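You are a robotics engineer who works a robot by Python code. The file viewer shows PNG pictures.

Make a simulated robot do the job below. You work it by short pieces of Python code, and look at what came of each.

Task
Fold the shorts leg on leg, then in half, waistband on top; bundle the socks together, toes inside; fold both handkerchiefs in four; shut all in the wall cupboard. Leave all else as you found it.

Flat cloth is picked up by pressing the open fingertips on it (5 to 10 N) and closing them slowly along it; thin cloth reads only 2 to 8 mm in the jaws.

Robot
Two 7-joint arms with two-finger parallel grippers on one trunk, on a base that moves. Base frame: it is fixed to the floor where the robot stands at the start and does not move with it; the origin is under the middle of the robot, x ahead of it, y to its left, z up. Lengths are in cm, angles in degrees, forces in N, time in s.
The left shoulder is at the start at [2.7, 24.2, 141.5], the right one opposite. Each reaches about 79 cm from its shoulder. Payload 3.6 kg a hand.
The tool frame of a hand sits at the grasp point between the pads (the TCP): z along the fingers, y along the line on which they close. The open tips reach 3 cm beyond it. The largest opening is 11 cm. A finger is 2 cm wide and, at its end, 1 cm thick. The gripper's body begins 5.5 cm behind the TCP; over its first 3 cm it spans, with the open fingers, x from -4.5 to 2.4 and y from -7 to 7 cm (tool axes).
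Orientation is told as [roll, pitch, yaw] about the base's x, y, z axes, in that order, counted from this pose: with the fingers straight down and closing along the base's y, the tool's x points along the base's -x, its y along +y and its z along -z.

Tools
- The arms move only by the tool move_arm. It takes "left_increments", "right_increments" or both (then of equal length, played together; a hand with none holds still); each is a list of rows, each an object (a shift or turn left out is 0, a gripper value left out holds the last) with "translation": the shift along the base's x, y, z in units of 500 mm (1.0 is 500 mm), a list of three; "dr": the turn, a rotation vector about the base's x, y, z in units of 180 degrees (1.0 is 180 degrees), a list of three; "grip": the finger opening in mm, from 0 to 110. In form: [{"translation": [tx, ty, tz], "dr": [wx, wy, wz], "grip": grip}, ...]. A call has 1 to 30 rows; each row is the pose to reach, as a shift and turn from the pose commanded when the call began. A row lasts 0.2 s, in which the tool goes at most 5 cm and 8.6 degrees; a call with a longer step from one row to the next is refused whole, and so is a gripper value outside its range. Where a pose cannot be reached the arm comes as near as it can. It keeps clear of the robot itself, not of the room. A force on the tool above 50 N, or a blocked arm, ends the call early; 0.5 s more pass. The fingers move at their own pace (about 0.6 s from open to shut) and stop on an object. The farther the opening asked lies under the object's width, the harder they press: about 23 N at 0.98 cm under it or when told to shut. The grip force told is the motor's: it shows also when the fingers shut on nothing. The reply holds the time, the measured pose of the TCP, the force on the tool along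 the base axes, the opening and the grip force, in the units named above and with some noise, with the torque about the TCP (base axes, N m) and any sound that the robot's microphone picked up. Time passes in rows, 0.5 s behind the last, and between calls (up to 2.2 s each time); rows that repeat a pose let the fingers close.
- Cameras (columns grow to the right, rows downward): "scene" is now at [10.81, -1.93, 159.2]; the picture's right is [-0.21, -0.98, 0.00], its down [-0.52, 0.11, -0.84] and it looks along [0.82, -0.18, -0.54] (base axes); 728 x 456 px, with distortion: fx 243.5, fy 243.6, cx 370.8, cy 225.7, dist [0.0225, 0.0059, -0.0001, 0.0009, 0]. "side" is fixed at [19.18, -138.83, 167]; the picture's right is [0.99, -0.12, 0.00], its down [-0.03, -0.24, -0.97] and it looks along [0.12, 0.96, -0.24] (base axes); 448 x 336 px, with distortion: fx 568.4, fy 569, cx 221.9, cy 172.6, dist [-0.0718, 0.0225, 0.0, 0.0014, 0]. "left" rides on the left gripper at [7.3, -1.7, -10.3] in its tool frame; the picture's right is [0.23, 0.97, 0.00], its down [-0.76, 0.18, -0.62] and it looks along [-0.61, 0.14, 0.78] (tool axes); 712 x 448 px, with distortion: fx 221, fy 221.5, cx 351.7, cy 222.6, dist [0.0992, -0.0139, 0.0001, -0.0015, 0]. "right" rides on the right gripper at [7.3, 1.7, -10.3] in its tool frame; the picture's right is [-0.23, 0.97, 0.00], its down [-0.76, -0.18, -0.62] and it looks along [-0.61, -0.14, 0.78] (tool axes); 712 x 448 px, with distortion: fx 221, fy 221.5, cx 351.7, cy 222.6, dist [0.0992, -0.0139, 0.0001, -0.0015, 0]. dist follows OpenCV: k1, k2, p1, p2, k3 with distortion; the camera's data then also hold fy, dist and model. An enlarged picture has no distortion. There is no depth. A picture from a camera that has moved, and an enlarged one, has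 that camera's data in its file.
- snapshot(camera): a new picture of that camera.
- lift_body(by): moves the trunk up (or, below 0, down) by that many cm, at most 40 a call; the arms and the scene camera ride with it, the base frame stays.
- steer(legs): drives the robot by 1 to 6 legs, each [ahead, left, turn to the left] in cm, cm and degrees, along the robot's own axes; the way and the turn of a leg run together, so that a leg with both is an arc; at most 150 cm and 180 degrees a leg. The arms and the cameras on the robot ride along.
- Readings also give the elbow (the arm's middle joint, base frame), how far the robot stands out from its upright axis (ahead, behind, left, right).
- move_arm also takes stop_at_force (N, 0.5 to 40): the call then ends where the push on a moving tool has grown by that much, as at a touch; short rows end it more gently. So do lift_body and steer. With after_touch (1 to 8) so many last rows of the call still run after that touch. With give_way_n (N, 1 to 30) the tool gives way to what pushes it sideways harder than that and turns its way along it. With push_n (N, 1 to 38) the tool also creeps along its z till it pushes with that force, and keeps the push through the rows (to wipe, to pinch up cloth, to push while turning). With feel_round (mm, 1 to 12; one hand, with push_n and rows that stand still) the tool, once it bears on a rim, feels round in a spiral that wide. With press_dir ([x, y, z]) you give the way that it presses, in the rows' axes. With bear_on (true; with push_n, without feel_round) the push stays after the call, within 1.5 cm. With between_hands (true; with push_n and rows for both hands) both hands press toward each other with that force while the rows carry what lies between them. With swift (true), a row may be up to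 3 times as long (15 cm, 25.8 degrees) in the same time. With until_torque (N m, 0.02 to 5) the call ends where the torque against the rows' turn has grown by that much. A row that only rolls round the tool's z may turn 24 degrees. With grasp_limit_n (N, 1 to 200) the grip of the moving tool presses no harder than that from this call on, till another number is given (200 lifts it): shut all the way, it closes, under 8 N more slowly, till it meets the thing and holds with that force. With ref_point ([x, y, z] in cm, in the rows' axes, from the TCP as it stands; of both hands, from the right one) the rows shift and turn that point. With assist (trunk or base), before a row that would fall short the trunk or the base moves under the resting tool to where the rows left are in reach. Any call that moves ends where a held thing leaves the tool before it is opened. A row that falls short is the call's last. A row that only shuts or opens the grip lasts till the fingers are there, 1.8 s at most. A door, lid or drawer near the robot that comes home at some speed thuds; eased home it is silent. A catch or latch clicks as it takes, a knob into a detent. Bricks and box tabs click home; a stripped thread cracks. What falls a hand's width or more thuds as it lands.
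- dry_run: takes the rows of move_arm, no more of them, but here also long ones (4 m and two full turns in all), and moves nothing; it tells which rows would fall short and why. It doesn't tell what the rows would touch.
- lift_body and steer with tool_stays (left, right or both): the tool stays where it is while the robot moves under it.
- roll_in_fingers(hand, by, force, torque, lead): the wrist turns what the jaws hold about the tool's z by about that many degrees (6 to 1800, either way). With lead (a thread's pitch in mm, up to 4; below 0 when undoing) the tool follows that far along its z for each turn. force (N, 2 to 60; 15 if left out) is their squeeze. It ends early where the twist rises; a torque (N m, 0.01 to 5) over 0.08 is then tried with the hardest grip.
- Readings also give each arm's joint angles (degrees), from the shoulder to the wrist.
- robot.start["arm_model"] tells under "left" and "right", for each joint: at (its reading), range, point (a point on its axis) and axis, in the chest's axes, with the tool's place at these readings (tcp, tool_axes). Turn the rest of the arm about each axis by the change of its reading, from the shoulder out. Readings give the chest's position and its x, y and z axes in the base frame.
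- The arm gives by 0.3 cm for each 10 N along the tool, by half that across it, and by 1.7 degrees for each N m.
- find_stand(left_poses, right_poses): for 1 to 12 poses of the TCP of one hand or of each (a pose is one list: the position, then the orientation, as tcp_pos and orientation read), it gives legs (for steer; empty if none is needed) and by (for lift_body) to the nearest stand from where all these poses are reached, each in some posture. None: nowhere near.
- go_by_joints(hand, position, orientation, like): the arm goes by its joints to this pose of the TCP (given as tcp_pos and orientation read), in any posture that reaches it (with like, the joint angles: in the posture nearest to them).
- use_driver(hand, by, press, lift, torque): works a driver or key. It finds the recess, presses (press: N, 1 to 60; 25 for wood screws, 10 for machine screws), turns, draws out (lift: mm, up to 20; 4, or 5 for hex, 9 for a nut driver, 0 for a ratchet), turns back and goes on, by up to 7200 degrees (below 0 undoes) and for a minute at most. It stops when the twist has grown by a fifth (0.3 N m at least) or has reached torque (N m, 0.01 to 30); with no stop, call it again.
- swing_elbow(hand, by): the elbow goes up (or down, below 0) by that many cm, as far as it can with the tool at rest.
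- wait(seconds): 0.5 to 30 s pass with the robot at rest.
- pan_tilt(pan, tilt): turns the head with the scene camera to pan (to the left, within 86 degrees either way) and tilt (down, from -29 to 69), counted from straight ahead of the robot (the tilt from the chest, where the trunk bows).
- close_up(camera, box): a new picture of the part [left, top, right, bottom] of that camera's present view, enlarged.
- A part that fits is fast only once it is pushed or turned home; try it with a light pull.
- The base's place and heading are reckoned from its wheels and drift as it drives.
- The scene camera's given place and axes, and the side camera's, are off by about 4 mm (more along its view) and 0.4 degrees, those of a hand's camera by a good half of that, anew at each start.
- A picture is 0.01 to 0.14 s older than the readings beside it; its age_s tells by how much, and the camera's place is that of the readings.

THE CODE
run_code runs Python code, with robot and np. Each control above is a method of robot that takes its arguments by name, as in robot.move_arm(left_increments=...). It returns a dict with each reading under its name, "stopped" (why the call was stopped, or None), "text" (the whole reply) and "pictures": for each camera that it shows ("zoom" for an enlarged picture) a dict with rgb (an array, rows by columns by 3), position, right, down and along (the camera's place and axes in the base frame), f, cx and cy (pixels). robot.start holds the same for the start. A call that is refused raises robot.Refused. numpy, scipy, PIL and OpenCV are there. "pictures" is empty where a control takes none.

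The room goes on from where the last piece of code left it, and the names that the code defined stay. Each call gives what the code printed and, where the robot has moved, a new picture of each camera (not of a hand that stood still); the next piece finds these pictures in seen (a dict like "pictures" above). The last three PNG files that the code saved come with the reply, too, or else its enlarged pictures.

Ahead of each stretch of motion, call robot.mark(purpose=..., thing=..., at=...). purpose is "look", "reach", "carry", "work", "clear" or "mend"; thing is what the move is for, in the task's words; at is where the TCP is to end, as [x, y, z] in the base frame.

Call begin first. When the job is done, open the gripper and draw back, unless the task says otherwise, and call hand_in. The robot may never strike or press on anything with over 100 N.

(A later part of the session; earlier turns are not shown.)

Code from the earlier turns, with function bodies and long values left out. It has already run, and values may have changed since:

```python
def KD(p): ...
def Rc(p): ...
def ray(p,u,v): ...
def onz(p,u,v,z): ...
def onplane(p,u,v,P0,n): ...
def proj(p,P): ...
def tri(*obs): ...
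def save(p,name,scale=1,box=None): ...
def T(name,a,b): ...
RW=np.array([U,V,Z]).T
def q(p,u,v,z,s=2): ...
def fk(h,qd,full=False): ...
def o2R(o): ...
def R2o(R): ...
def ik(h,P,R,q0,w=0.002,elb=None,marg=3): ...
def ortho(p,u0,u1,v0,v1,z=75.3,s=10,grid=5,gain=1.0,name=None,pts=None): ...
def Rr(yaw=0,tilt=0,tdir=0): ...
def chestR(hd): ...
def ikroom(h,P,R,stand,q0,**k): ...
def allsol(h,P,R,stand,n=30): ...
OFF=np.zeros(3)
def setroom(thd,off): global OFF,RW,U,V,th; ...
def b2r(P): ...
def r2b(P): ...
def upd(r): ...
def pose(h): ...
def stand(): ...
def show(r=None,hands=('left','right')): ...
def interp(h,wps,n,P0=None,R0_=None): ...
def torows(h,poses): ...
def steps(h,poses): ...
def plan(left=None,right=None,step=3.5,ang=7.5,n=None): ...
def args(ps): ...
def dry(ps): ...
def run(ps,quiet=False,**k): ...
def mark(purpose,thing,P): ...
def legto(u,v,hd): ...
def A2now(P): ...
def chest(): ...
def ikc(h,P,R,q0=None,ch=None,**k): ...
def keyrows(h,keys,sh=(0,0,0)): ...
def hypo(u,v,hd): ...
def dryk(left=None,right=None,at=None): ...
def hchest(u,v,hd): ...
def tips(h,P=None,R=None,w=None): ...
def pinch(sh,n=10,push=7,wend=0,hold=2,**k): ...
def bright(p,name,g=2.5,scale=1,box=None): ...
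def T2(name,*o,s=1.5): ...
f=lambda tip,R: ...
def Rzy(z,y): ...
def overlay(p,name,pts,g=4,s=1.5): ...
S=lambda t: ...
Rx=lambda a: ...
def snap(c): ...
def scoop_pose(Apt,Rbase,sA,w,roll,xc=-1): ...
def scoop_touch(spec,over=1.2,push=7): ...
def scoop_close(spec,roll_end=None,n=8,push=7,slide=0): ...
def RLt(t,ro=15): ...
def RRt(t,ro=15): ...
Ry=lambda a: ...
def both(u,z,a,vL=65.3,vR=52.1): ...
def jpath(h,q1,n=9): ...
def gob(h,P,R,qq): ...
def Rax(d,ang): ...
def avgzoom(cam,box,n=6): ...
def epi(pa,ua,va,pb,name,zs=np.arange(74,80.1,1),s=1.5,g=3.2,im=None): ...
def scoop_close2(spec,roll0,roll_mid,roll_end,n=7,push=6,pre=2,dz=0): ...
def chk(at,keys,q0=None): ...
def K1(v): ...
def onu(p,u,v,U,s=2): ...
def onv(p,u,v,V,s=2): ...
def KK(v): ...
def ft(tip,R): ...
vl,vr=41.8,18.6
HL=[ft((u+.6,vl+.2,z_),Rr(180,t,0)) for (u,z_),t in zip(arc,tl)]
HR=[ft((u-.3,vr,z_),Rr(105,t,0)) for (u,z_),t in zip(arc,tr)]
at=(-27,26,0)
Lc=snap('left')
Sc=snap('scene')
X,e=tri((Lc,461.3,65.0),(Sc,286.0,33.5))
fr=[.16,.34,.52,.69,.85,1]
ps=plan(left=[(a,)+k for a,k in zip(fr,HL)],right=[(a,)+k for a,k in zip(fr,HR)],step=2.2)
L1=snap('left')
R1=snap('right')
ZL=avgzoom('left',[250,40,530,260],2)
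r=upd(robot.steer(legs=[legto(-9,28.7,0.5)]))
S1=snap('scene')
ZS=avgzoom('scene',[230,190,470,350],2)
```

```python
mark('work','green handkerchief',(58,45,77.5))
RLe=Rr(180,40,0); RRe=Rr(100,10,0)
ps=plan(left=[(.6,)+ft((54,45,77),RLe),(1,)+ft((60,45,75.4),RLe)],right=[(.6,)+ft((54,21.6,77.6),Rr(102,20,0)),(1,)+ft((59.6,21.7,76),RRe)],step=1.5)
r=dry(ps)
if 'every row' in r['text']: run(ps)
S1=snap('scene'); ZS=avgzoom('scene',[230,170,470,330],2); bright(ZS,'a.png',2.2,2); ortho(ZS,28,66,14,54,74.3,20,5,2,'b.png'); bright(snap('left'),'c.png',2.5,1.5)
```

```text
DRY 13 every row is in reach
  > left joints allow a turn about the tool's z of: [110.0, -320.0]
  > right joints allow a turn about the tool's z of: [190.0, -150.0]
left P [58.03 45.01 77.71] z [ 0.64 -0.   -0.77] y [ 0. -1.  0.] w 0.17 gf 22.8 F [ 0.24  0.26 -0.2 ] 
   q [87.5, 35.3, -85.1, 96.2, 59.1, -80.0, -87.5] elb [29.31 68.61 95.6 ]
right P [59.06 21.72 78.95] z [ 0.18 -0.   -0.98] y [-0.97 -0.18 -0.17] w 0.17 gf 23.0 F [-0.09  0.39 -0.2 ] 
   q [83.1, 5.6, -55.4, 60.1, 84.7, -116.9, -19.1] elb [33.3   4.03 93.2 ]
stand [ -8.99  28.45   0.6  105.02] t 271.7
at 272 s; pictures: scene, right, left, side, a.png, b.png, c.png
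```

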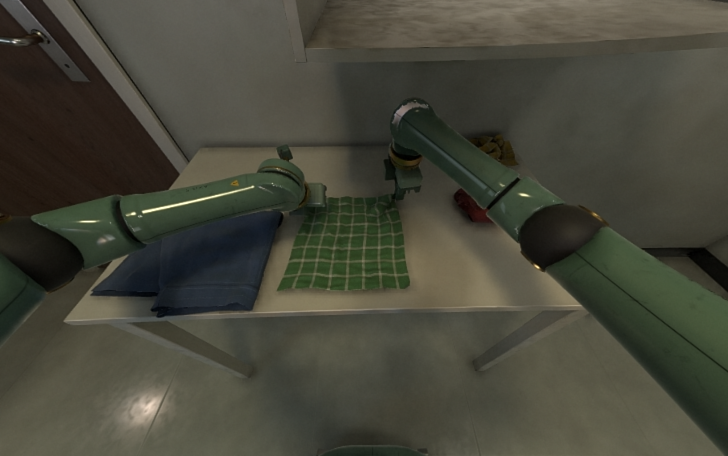

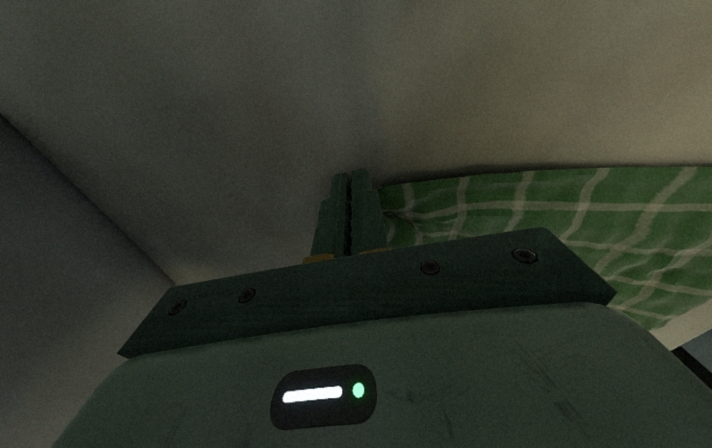

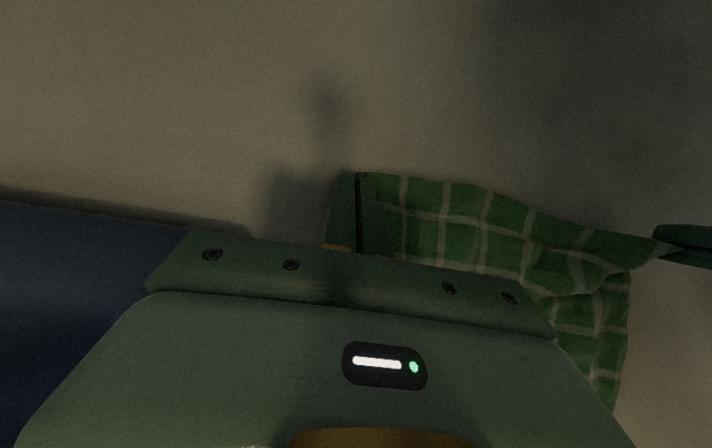

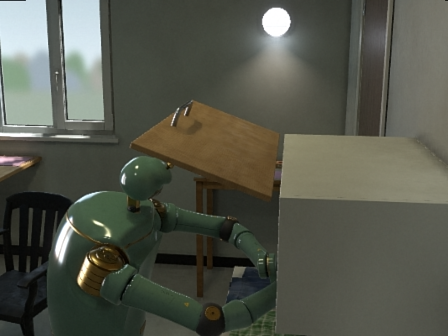

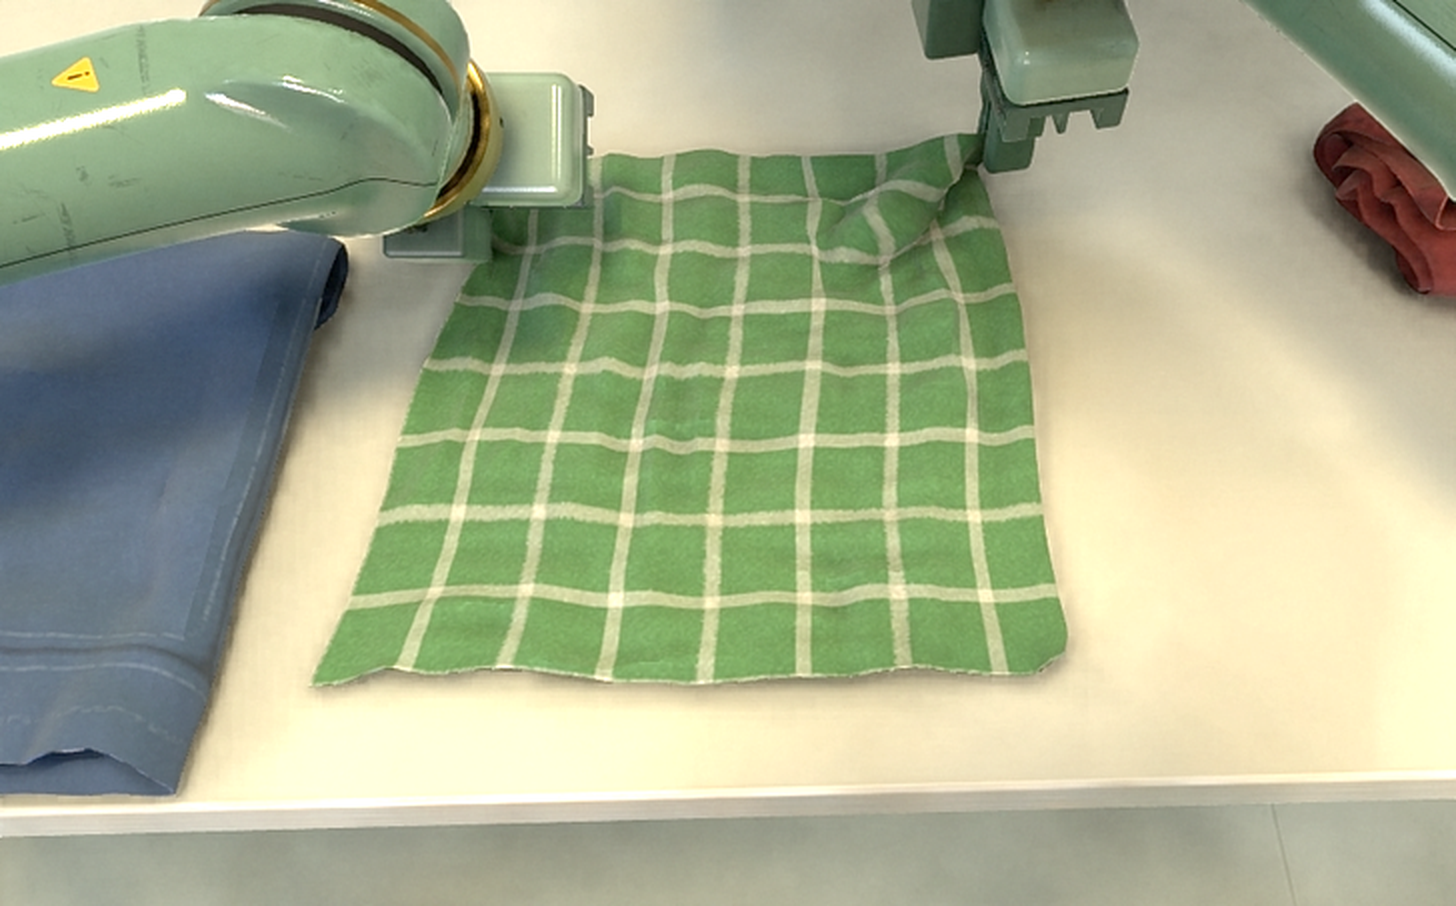

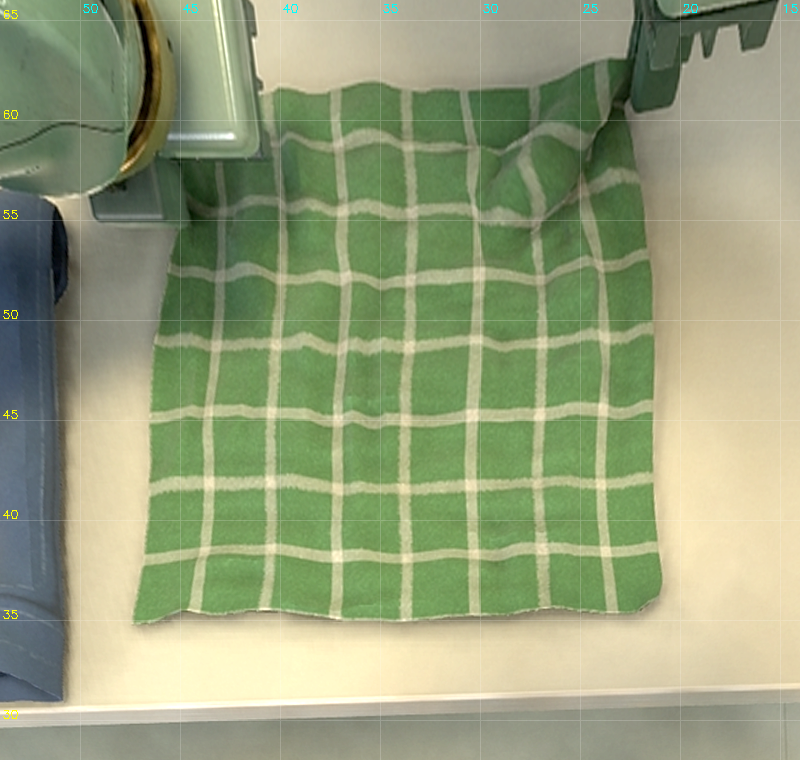

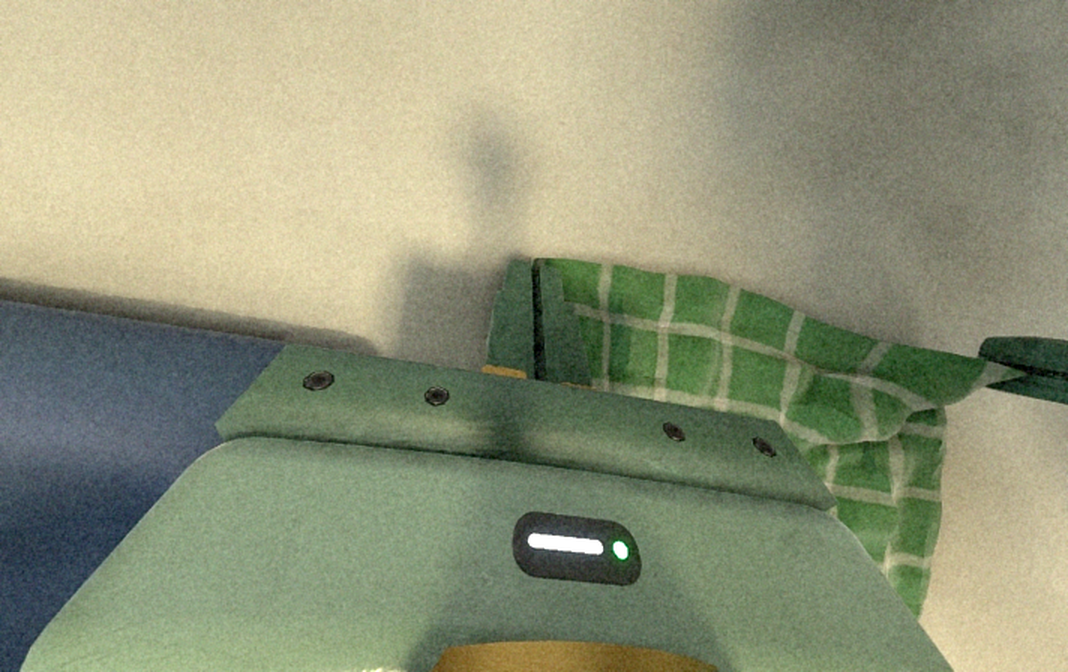

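```python
P0,R0l=pose('left')
RbL=Rr(265,0,0)
Ph,Rhh=scoop_pose((59.3,45.6,77.2),RbL,-1,3.4,4,0)
print(RbL[:,0],RbL[:,1],Ph,Rhh[:,2])
mark('clear','green handkerchief',Ph)
ps={'left':[(P0+[0,.6,0],R0l,14),(P0+[0,1.2,0],R0l,26),(P0+[0,1.4,.6],R0l,34)]}
ps['left']+=interp('left',[(.3,P0+[.3,1.4,3.2],Rr(200,30,0),34),(1,Ph,Rhh,34)],14,P0+[0,1.4,.6],R0l)
print(steps('left',ps['left'])); r=dry(ps)
qq=None
for P,R,g in ps['left'][::4]+ps['left'][-1:]:
    qq,e,pts=ikc('left',P,R,qq); print(np.round(qq),round(float(e),2),pts[3],pts[5])
```

```text
[0.09 1.   0.  ] [ 1.   -0.09  0.  ] [61.2  45.43 80.07] [-0.07  0.01 -1.  ]
(np.float64(0.717255926270453), np.float64(8.653510375580465))
DRY 17 every row is in reach
[ 87.  36. -85.  96.  59. -79. -88.] 0.0 [29.07 69.   95.61] [45.84 45.65 92.28]
[ 90.  37. -83.  96.  67. -83. -84.] 0.0 [29.29 69.23 96.77] [46.87 46.31 94.97]
[ 94.  32. -82.  86.  85. -94. -65.] 0.0 [31.1  66.85 98.46] [50.61 45.47 98.14]
[  98.   21.  -82.   63.  104. -105.  -43.] 0.0 [33.57 61.29 99.99] [57.06 44.38 99.43]
[  99.    6.  -79.   30.  115. -112.  -36.] 0.0 [ 34.83  53.67 100.62] [62.5  45.32 99.03]
[  99.    6.  -79.   30.  115. -112.  -36.] 0.0 [ 34.83  53.66 100.62] [62.5  45.32 99.03]
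at 272 s; pictures: scene, side
```

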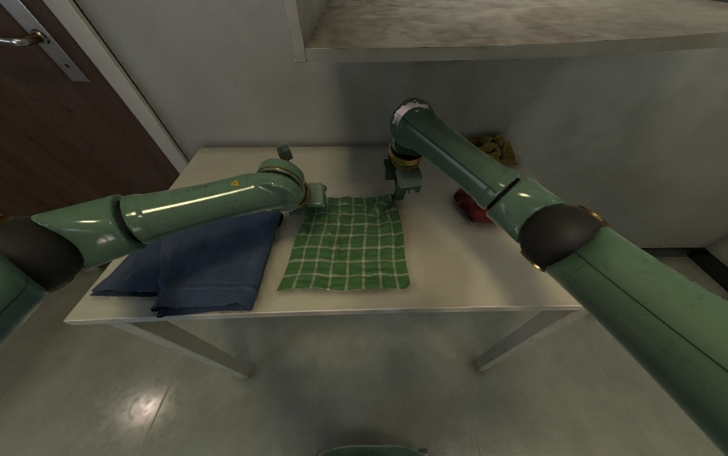

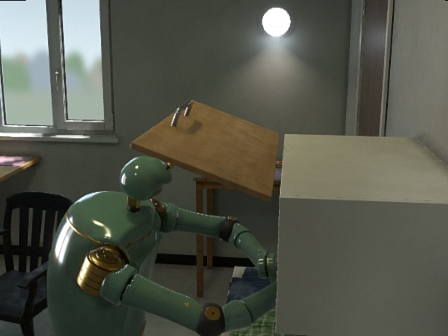

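```python
ps={'left':[(P0+[0,.6,0],R0l,14),(P0+[0,1.2,0],R0l,26),(P0+[0,1.4,.6],R0l,34)]}
ps['left']+=interp('left',[(.25,P0+[.3,1.4,3.2],Rr(196,32,0),34),(1,Ph,Rhh,34)],15,P0+[0,1.4,.6],R0l)
print(steps('left',ps['left']))
run(ps)
L1=snap('left'); ZS=avgzoom('scene',[270,170,430,260],2); bright(ZS,'a.png',2.2,2); ortho(ZS,48,68,30,54,74.3,30,5,2,'b.png'); ZL=avgzoom('left',[250,110,470,270],3); bright(ZL,'c.png',2.5,1.5)
```

```text
(np.float64(0.7802487397721011), np.float64(8.004421513035943))
  > left joints allow a turn about the tool's z of: [130.0, -210.0]
left P [61.16 45.39 80.04] z [-0.07  0.01 -1.  ] y [ 0.99 -0.09 -0.07] w 3.39 gf 0.2 F [-0.12  0.07  0.1 ] 
   q [98.9, 6.6, -77.8, 30.3, 114.2, -112.8, -35.3] elb [ 34.85  53.72 100.48]
stand [ -8.99  28.45   0.6  105.02] t 275.8
at 276 s; pictures: scene, left, side, a.png, b.png, c.png
```

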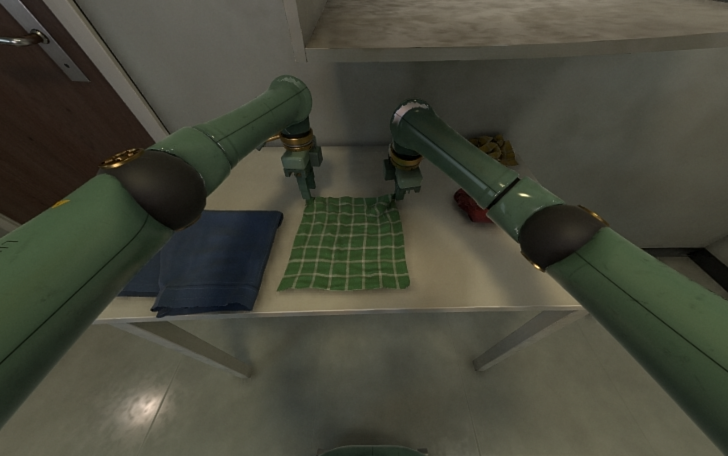

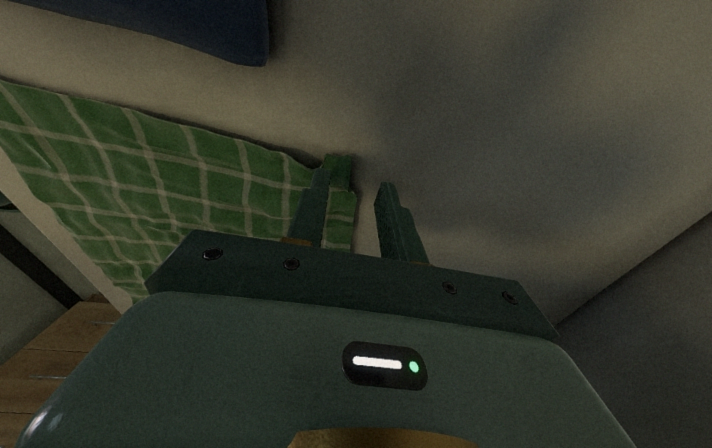

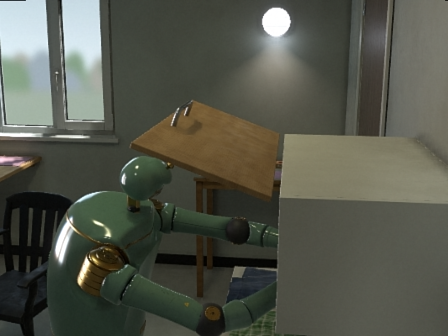

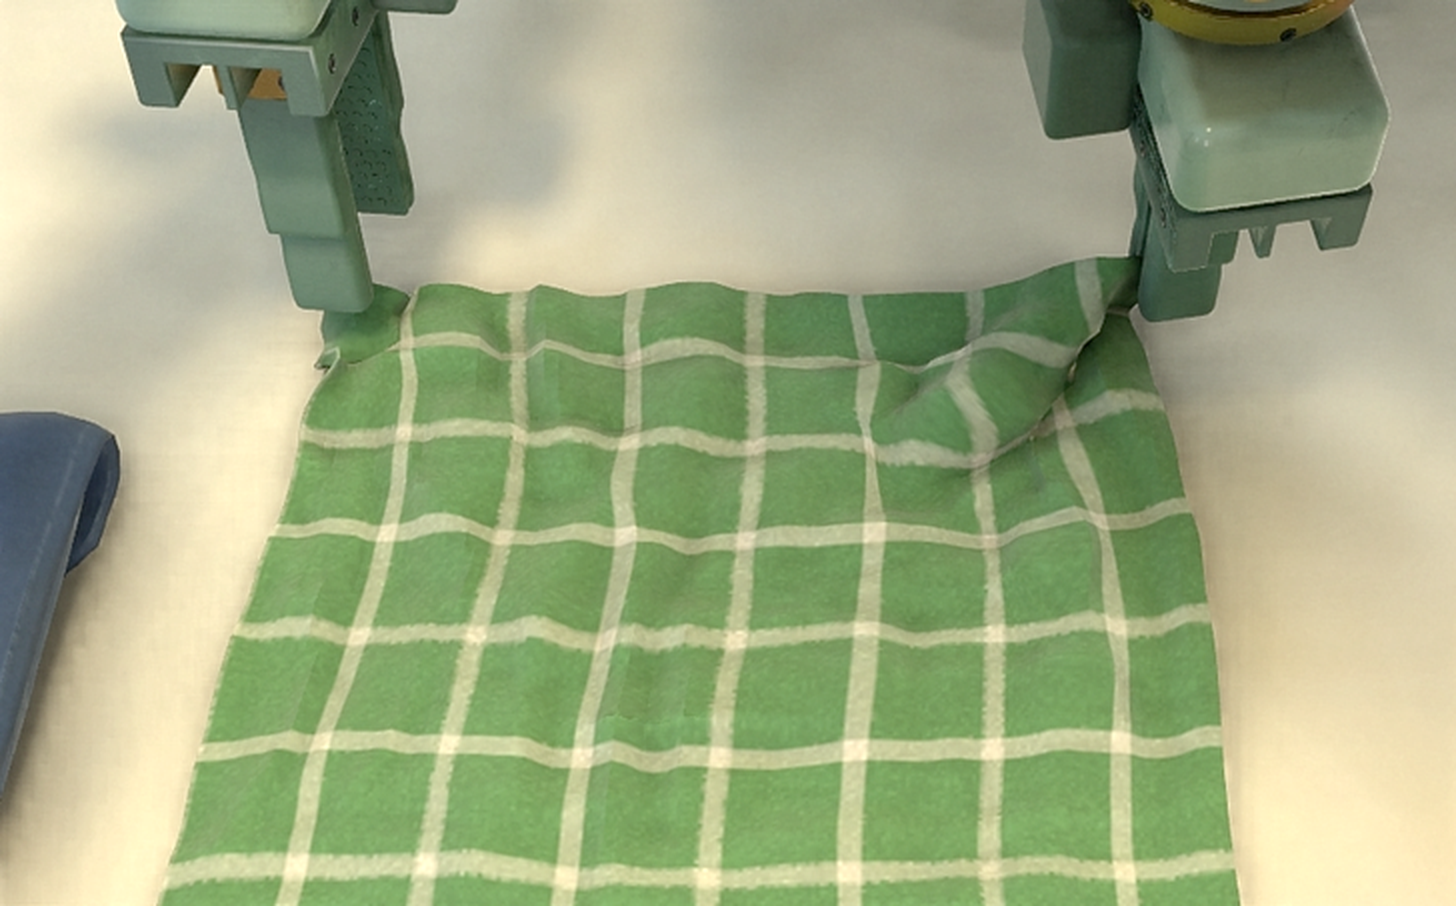

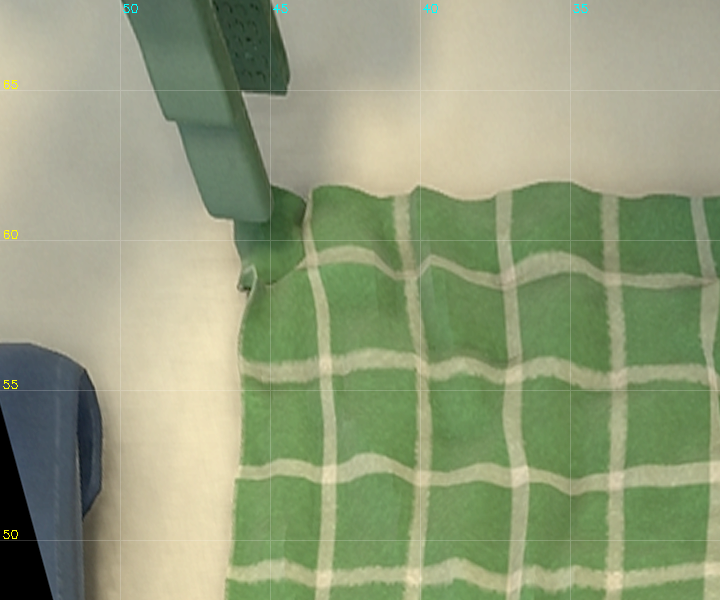

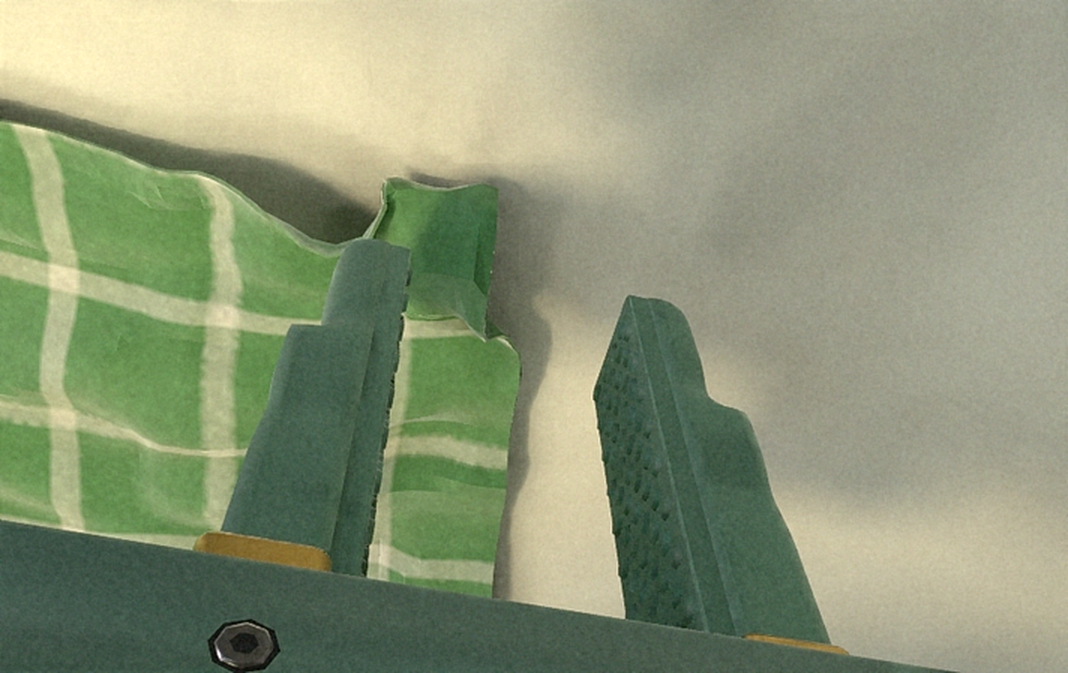

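```python
print(q(ZL,497,187,74.4,1.5),q(ZL,488,335,74.6,1.5),q(ZL,508,450,74.5,1.5),q(ZL,387,180,74.8,1.5))
c=q(ZL,497,187,74.4,1.5)
specL={'left':((c[0]-2.2,c[1]-1.2,74.4),Rr(268,0,0),-1,3.4,3,0)}
PL,RL=scoop_pose(*specL['left']); print(PL)
mark('reach','green handkerchief',PL)
t=dryk([(PL,RL)])
if 'every row' in t:
    scoop_touch(specL,over=1.0,push=6)
    ps=scoop_close2(specL,3,3,8,n=7,pre=0); run(ps,push_n=6,press_dir=[0,0,-1])
ZS=avgzoom('scene',[270,170,430,260],2); bright(ZS,'a.png',2.2,2); ZL=avgzoom('left',[250,110,470,270],3); bright(ZL,'c.png',2.5,1.5)
```

```text
[60.57 46.57 74.4 ] [60.81 43.74 74.6 ] [61.59 41.05 74.5 ] [58.7  46.53 74.8 ]
[60.23 45.3  77.31]
None every row is in reach
  > left joints allow a turn about the tool's z of: [140.0, -210.0]
left P [60.19 45.3  77.31] z [-0.05  0.   -1.  ] y [ 1.   -0.04 -0.05] w 3.36 gf 0.1 F [-1.48  0.57  6.6 ] 
   q [95.3, 10.8, -78.3, 39.5, 111.5, -108.8, -29.7] elb [34.3  56.05 98.59]
stand [ -8.99  28.45   0.6  105.01] t 278.7
  > left joints allow a turn about the tool's z of: [140.0, -210.0]
left P [59.11 45.32 77.3 ] z [-0.13  0.   -0.99] y [ 0.99 -0.04 -0.13] w 0.21 gf 23.2 F [5.27 0.35 6.2 ] 
   q [95.4, 9.4, -77.8, 36.4, 115.6, -114.2, -28.7] elb [34.35 55.25 98.72]
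stand [ -8.99  28.45   0.6  105.  ] t 280.6
at 281 s; pictures: scene, left, side, a.png, c.png
```

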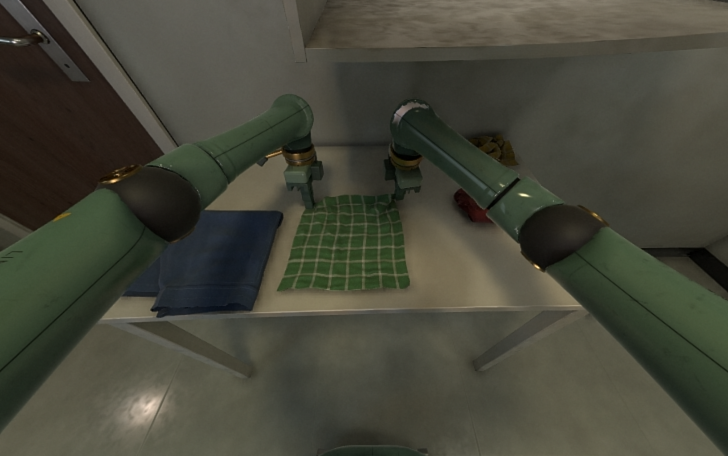

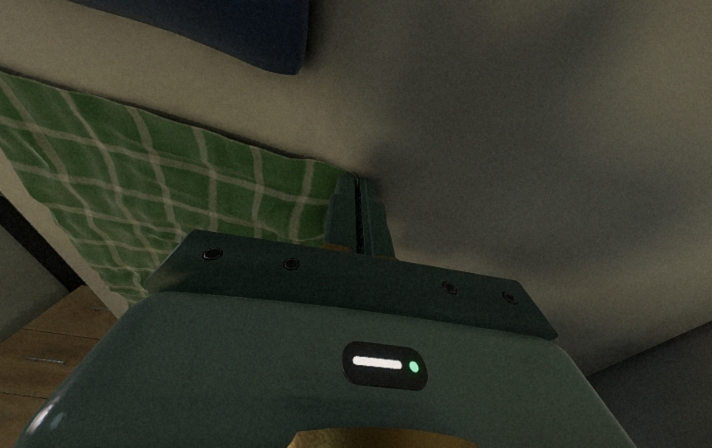

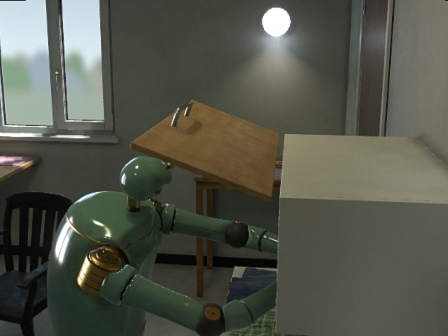

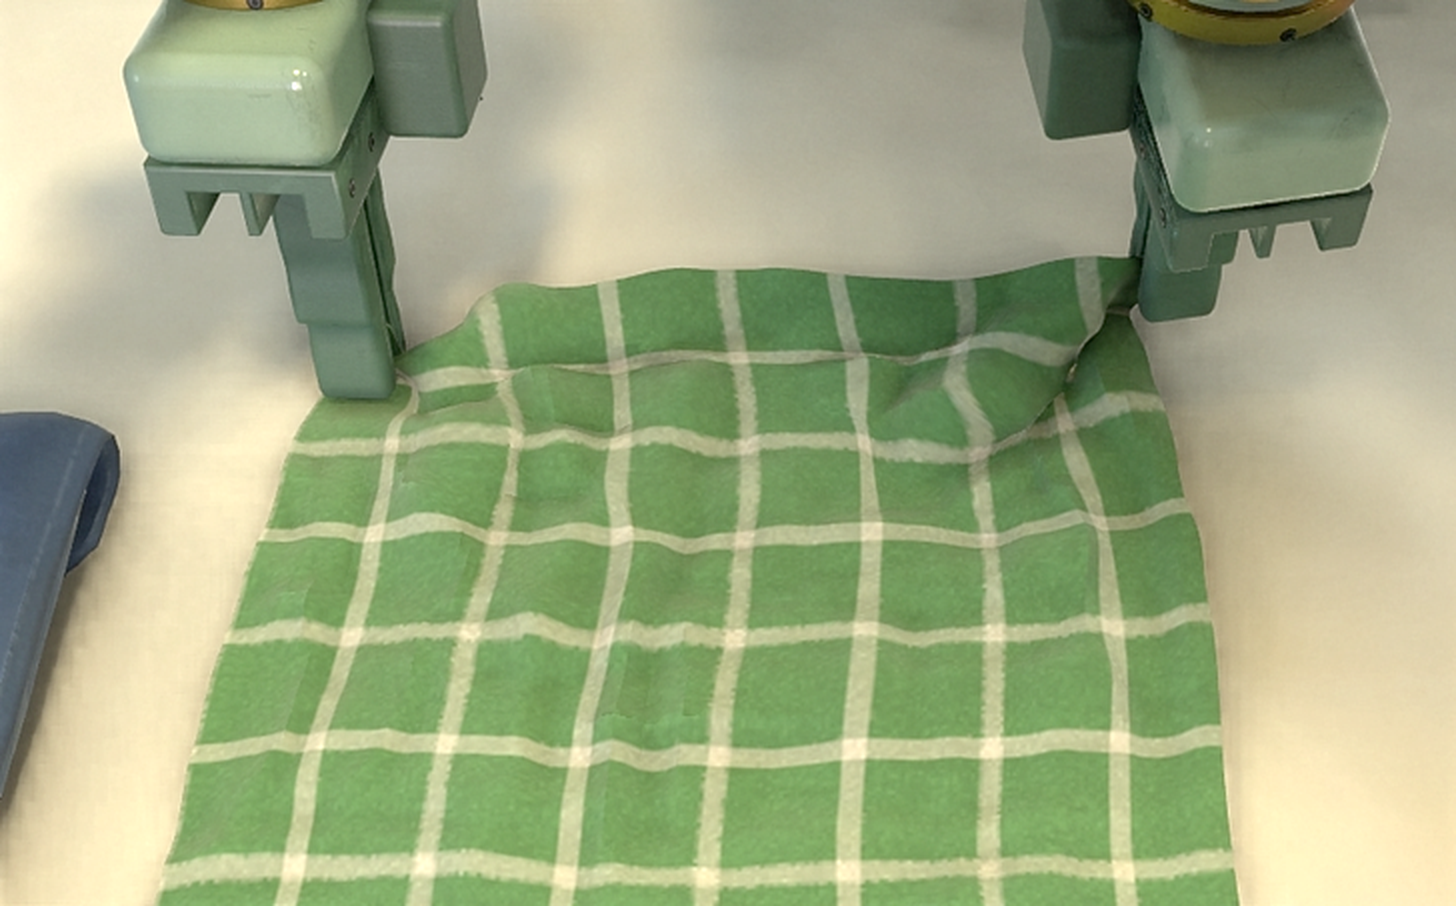

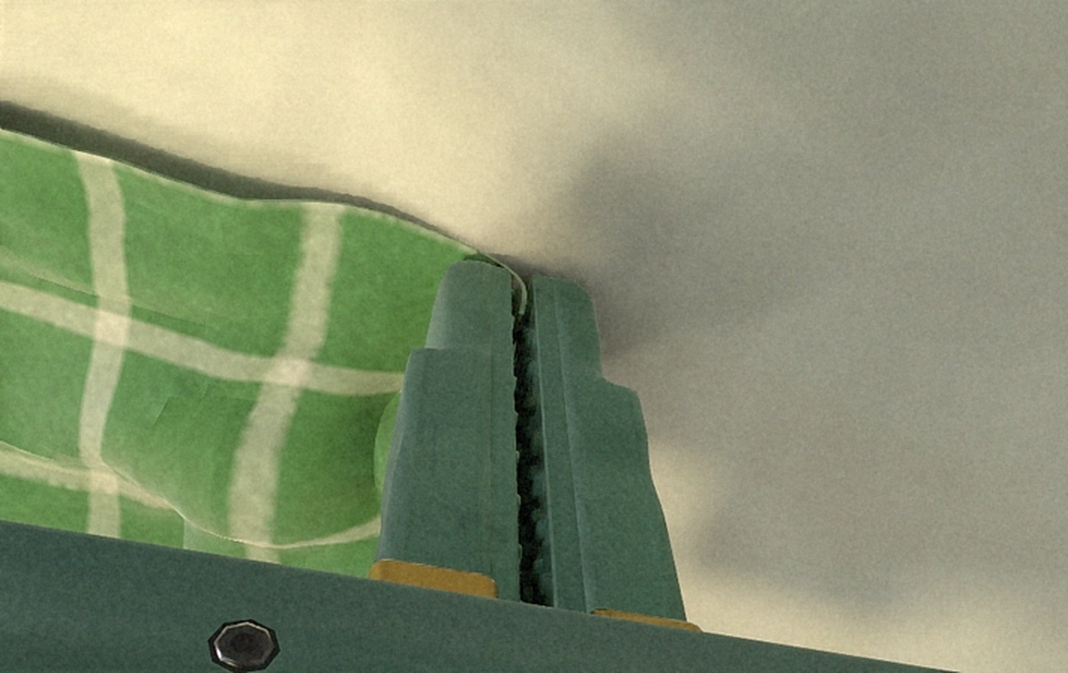

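```python
pth=[(56.5,78.5),(52.5,81.7),(48,82.8),(43,81.4),(39.4,78.6),(37.3,75.6)]
tl=[8,22,36,48,55,58]; tr=[18,28,38,48,55,58]
FL=[ft((u,45.5+.3*i/5,z_),Rr(268,t,0)) for i,((u,z_),t) in enumerate(zip(pth,tl))]
FR=[ft((u+.6*(1-i/5)-.3*i/5,21.75,z_+.5*(1-i/5)-.3*i/5),Rr(98,t,0)) for i,((u,z_),t) in enumerate(zip(pth,tr))]
su,sv,sh,_=stand(); chk((su,sv,sh),{'left':FL,'right':FR})
fr=[1,2,3,4,5,6]
ps=plan(left=[(a,)+k for a,k in zip(fr,FL)],right=[(a,)+k for a,k in zip(fr,FR)],step=2.2)
r=dry(ps)
```

```text
left [56. 46. 81.] [  95.   28.  -77.   78.  106. -108.  -10.] 0.0 elb [32. 65. 99.] wr [ 53.  46. 100.] d 50
left [51. 46. 84.] [  94.   39.  -78.  105.   95. -105.    5.] 0.0 elb [29. 70. 99.] wr [ 44.  46. 102.] d 41
left [46. 46. 85.] [  91.   46.  -80.  126.   79. -107.   20.] 0.0 elb [27. 73. 98.] wr [ 35.  46. 101.] d 32
left [41. 46. 83.] [  84.   49.  -87.  141.   59. -113.   34.] 0.23 elb [25. 74. 96.] wr [27. 46. 96.] d 26
left [37. 46. 80.] [  94.   43. -114.  141.   43. -116.   55.] 2.43 elb [27. 72. 97.] wr [23. 45. 90.] d 26
left [35. 46. 77.] [  79.   44. -113.  141.   29. -121.   54.] 1.76 elb [24. 73. 92.] wr [20. 45. 86.] d 26
right [56. 22. 82.] [  80.   12.  -57.   81.   85. -122.   -4.] 0.0 elb [32.  0. 92.] wr [ 50.  22. 100.] d 50
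right [52. 22. 85.] [  78.   19.  -60.  102.   84. -128.   11.] 0.0 elb [31. -3. 91.] wr [ 43.  22. 101.] d 42
right [46. 22. 85.] [  75.   22.  -64.  119.   79. -135.   24.] 0.0 elb [30. -5. 90.] wr [ 35.  22. 100.] d 35
right [41. 22. 83.] [  68.   24.  -73.  132.   66. -142.   36.] 0.0 elb [28. -6. 87.] wr [27. 22. 96.] d 30
right [37. 22. 80.] [  63.   25.  -84.  136.   50. -144.   41.] 0.0 elb [26. -6. 84.] wr [21. 22. 91.] d 28
right [34. 22. 77.] [  61.   26.  -94.  135.   38. -142.   45.] 0.0 elb [24. -6. 83.] wr [18. 22. 87.] d 28
DRY 20 left hand would fall short: row 15, 16, 17, 18, 19, 20 (row 15: joint 4 at its end (1 is at the shoulder); short by 1.7 cm and 2.0 degrees; the last pose is in reach with the trunk moved by 5.0 cm; with assist the robot looks for a place from which the rows are in reach)
at 281 s; pictures: scene, side
```

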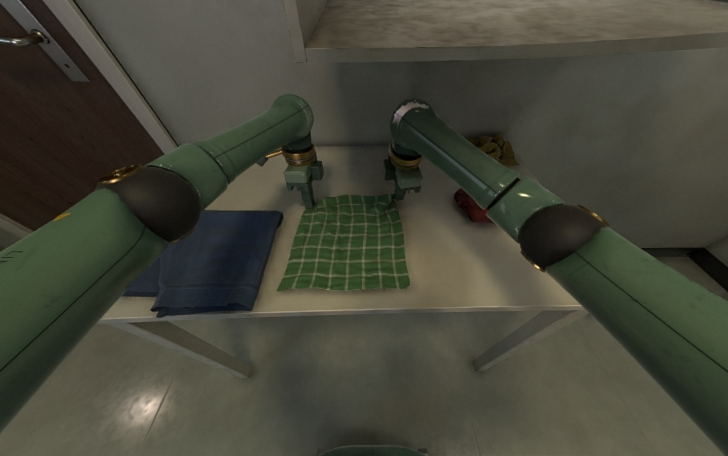

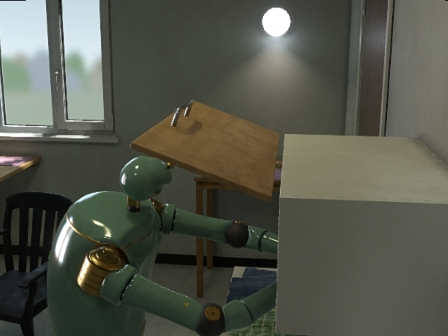

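```python
mark('work','green handkerchief',(35,45.8,77))
ps=plan(left=[(1,)+FL[0],(2,)+ft((52.5,45.65,82),Rr(268,30,0))],right=[(1,)+FR[0],(2,)+ft((52.6,21.75,82.2),Rr(98,32,0))],step=2.2)
r=dry(ps)
if 'every row' in r['text']:
    run(ps,quiet=True)
    r=upd(robot.steer(legs=[[-9,0,0]])); show(r)
ZS=avgzoom('scene',[240,170,460,310],2); bright(ZS,'a.png',2.2,2); L1=snap('left'); R1=snap('right'); bright(L1,'b.png',2.2,1.5); bright(R1,'c.png',2.2,1.5)
```

```text
DRY 7 every row is in reach
left P [41.75 45.68 84.39] z [ 0.49 -0.   -0.87] y [ 0.87 -0.03  0.49] w 0.17 gf 22.4 F [-0.41  0.42 -0.6 ] 
   q [93.4, 41.4, -79.5, 111.7, 84.9, -101.2, 8.2] elb [19.22 71.42 99.01]
right P [41.93 21.77 84.83] z [ 0.53  0.   -0.85] y [-0.84 -0.14 -0.52] w 0.17 gf 23.0 F [-0.36  0.22  0.  ] 
   q [77.3, 19.6, -60.7, 105.8, 79.8, -127.1, 11.6] elb [22.02 -3.41 90.59]
stand [-17.69  28.27   0.4  105.03] t 283.9
at 284 s; pictures: scene, right, left, side, a.png, b.png, c.png
```

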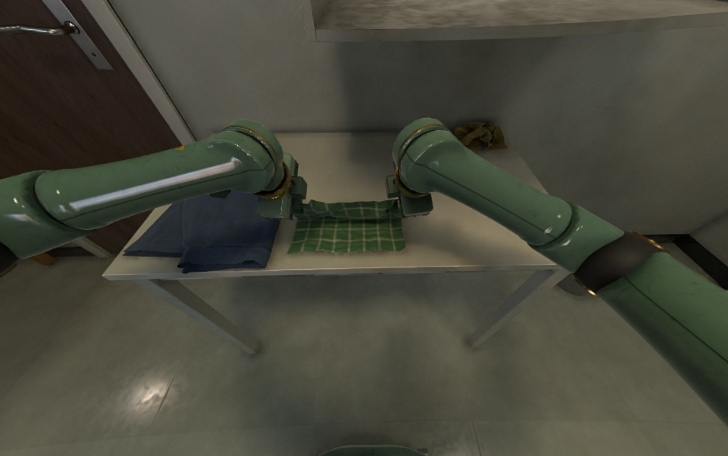

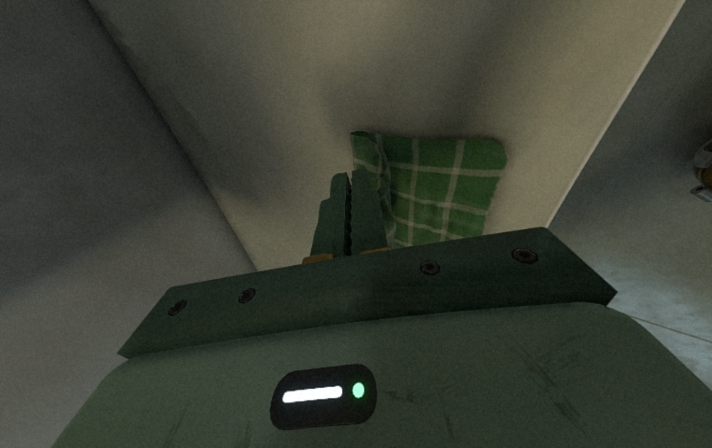

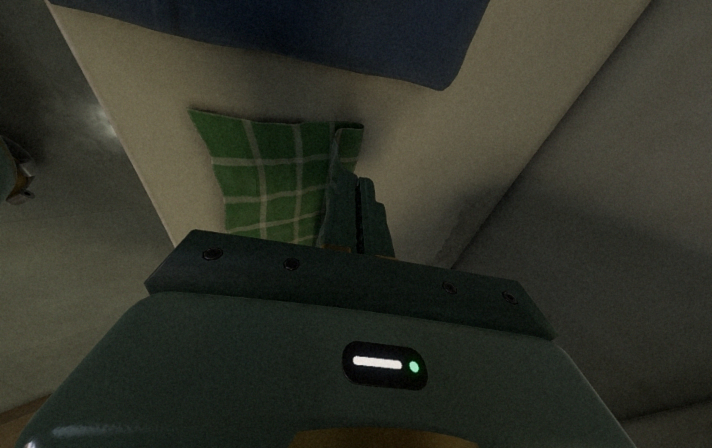

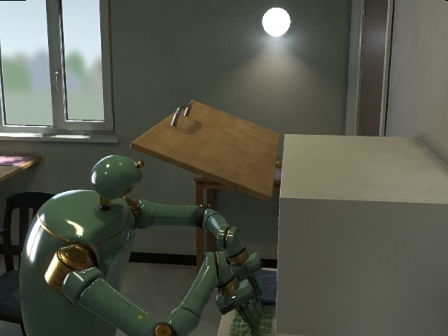

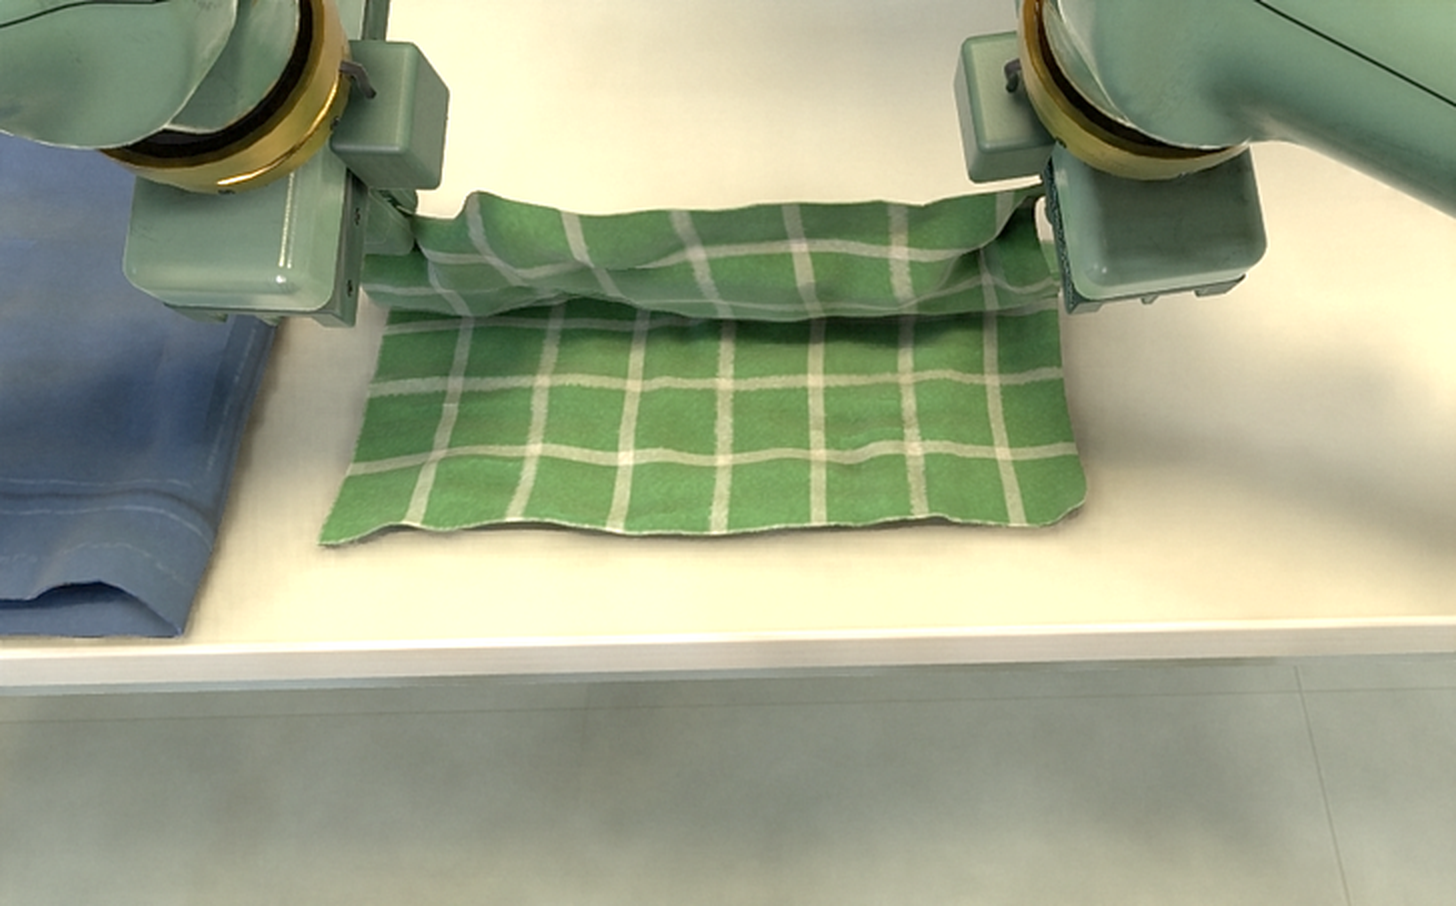

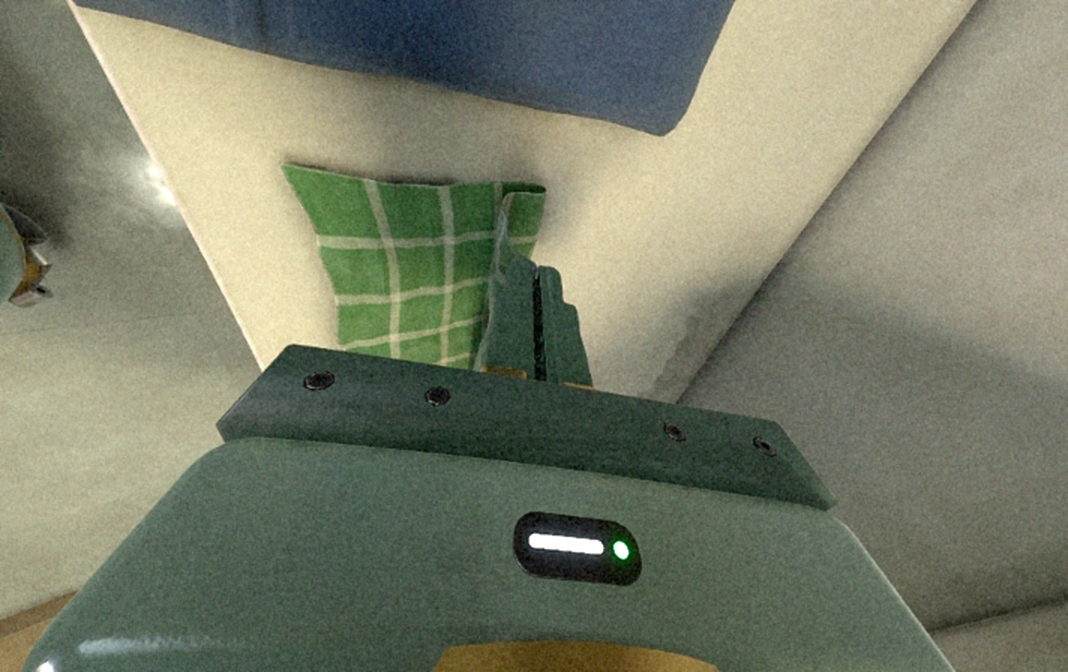

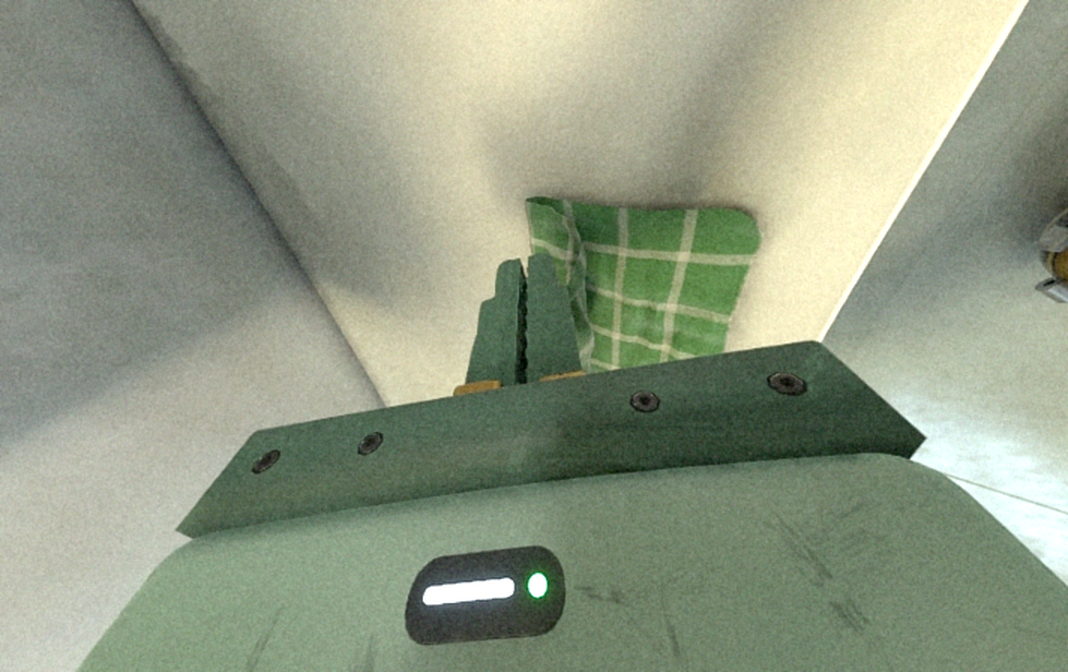

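```python
cl=q(L1,282,165,74.4,1.5); print('near-left',cl,q(L1,322,250,74.6,1.5),'crease',q(L1,545,187,74.7,1.5))
print('near-right',q(R1,757,215,74.0,1.5),q(R1,752,262,74.0,1.5),q(R1,692,210,74,1.5),'crease',q(R1,527,199,74.3,1.5))
print('scene',q(ZS,318,545,74.3),q(ZS,1085,510,74.3),q(ZS,718,533,74.3))
mark('work','green handkerchief',(34.5,45.8,77))
FL=[(1,)+ft((39.6,45.8,80),Rr(268,50,0)),(2,)+ft((37.3,45.9,77.6),Rr(268,63,0)),(2.7,)+ft((36.8,45.9,75.9),Rr(268,70,0))]
FR=[(1,)+ft((39.5,21.75,80),Rr(96,50,0)),(2,)+ft((37.2,21.75,77.4),Rr(95,63,0)),(2.7,)+ft((36.7,21.75,75.6),Rr(94,70,0))]
ps=plan(left=FL,right=FR,step=2,ang=5)
r=dry(ps)
if 'every row' in r['text']: run(ps)
ZS=avgzoom('scene',[240,170,460,310],2); bright(ZS,'a.png',2.2,2); L1=snap('left'); R1=snap('right'); 
ZL=avgzoom('left',[250,110,470,270],3); ZR=avgzoom('right',[240,110,460,270],3); bright(ZL,'b.png',2.2,1.5); bright(ZR,'c.png',2.2,1.5)
```

```text
near-left [35.19 47.57 74.4 ] [35.88 43.9  74.6 ] crease [48.1  47.54 74.7 ]
near-right [35.94 21.13 74.  ] [35.44 23.42 74.  ] [38.68 21.09 74.  ] crease [48.5  21.18 74.3 ]
scene [34.36 47.29 74.3 ] [35.96 21.16 74.3 ] [34.93 33.75 74.3 ]
DRY 13 every row is in reach
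  > left joints allow a turn about the tool's z of: [250.0, -240.0]
  > right joints allow a turn about the tool's z of: [210.0, -270.0]
left P [33.94 45.92 76.9 ] z [ 0.94  0.   -0.34] y [ 0.34 -0.04  0.94] w 0.17 gf 23.1 F [ 0.3  0.9 -0.8] 
   q [68.6, 47.6, -96.6, 130.0, 8.0, -101.5, 36.4] elb [12.45 73.99 89.69]
right P [33.92 21.8  76.57] z [ 0.94 -0.   -0.34] y [-0.34 -0.07 -0.94] w 0.17 gf 22.8 F [-0.05  0.19  0.2 ] 
   q [60.7, 27.2, -88.8, 121.1, 11.8, -114.5, 31.2] elb [15.11 -7.15 83.4 ]
stand [-17.7   28.27   0.4  105.02] t 287.0
at 287 s; pictures: scene, right, left, side, a.png, b.png, c.png
```

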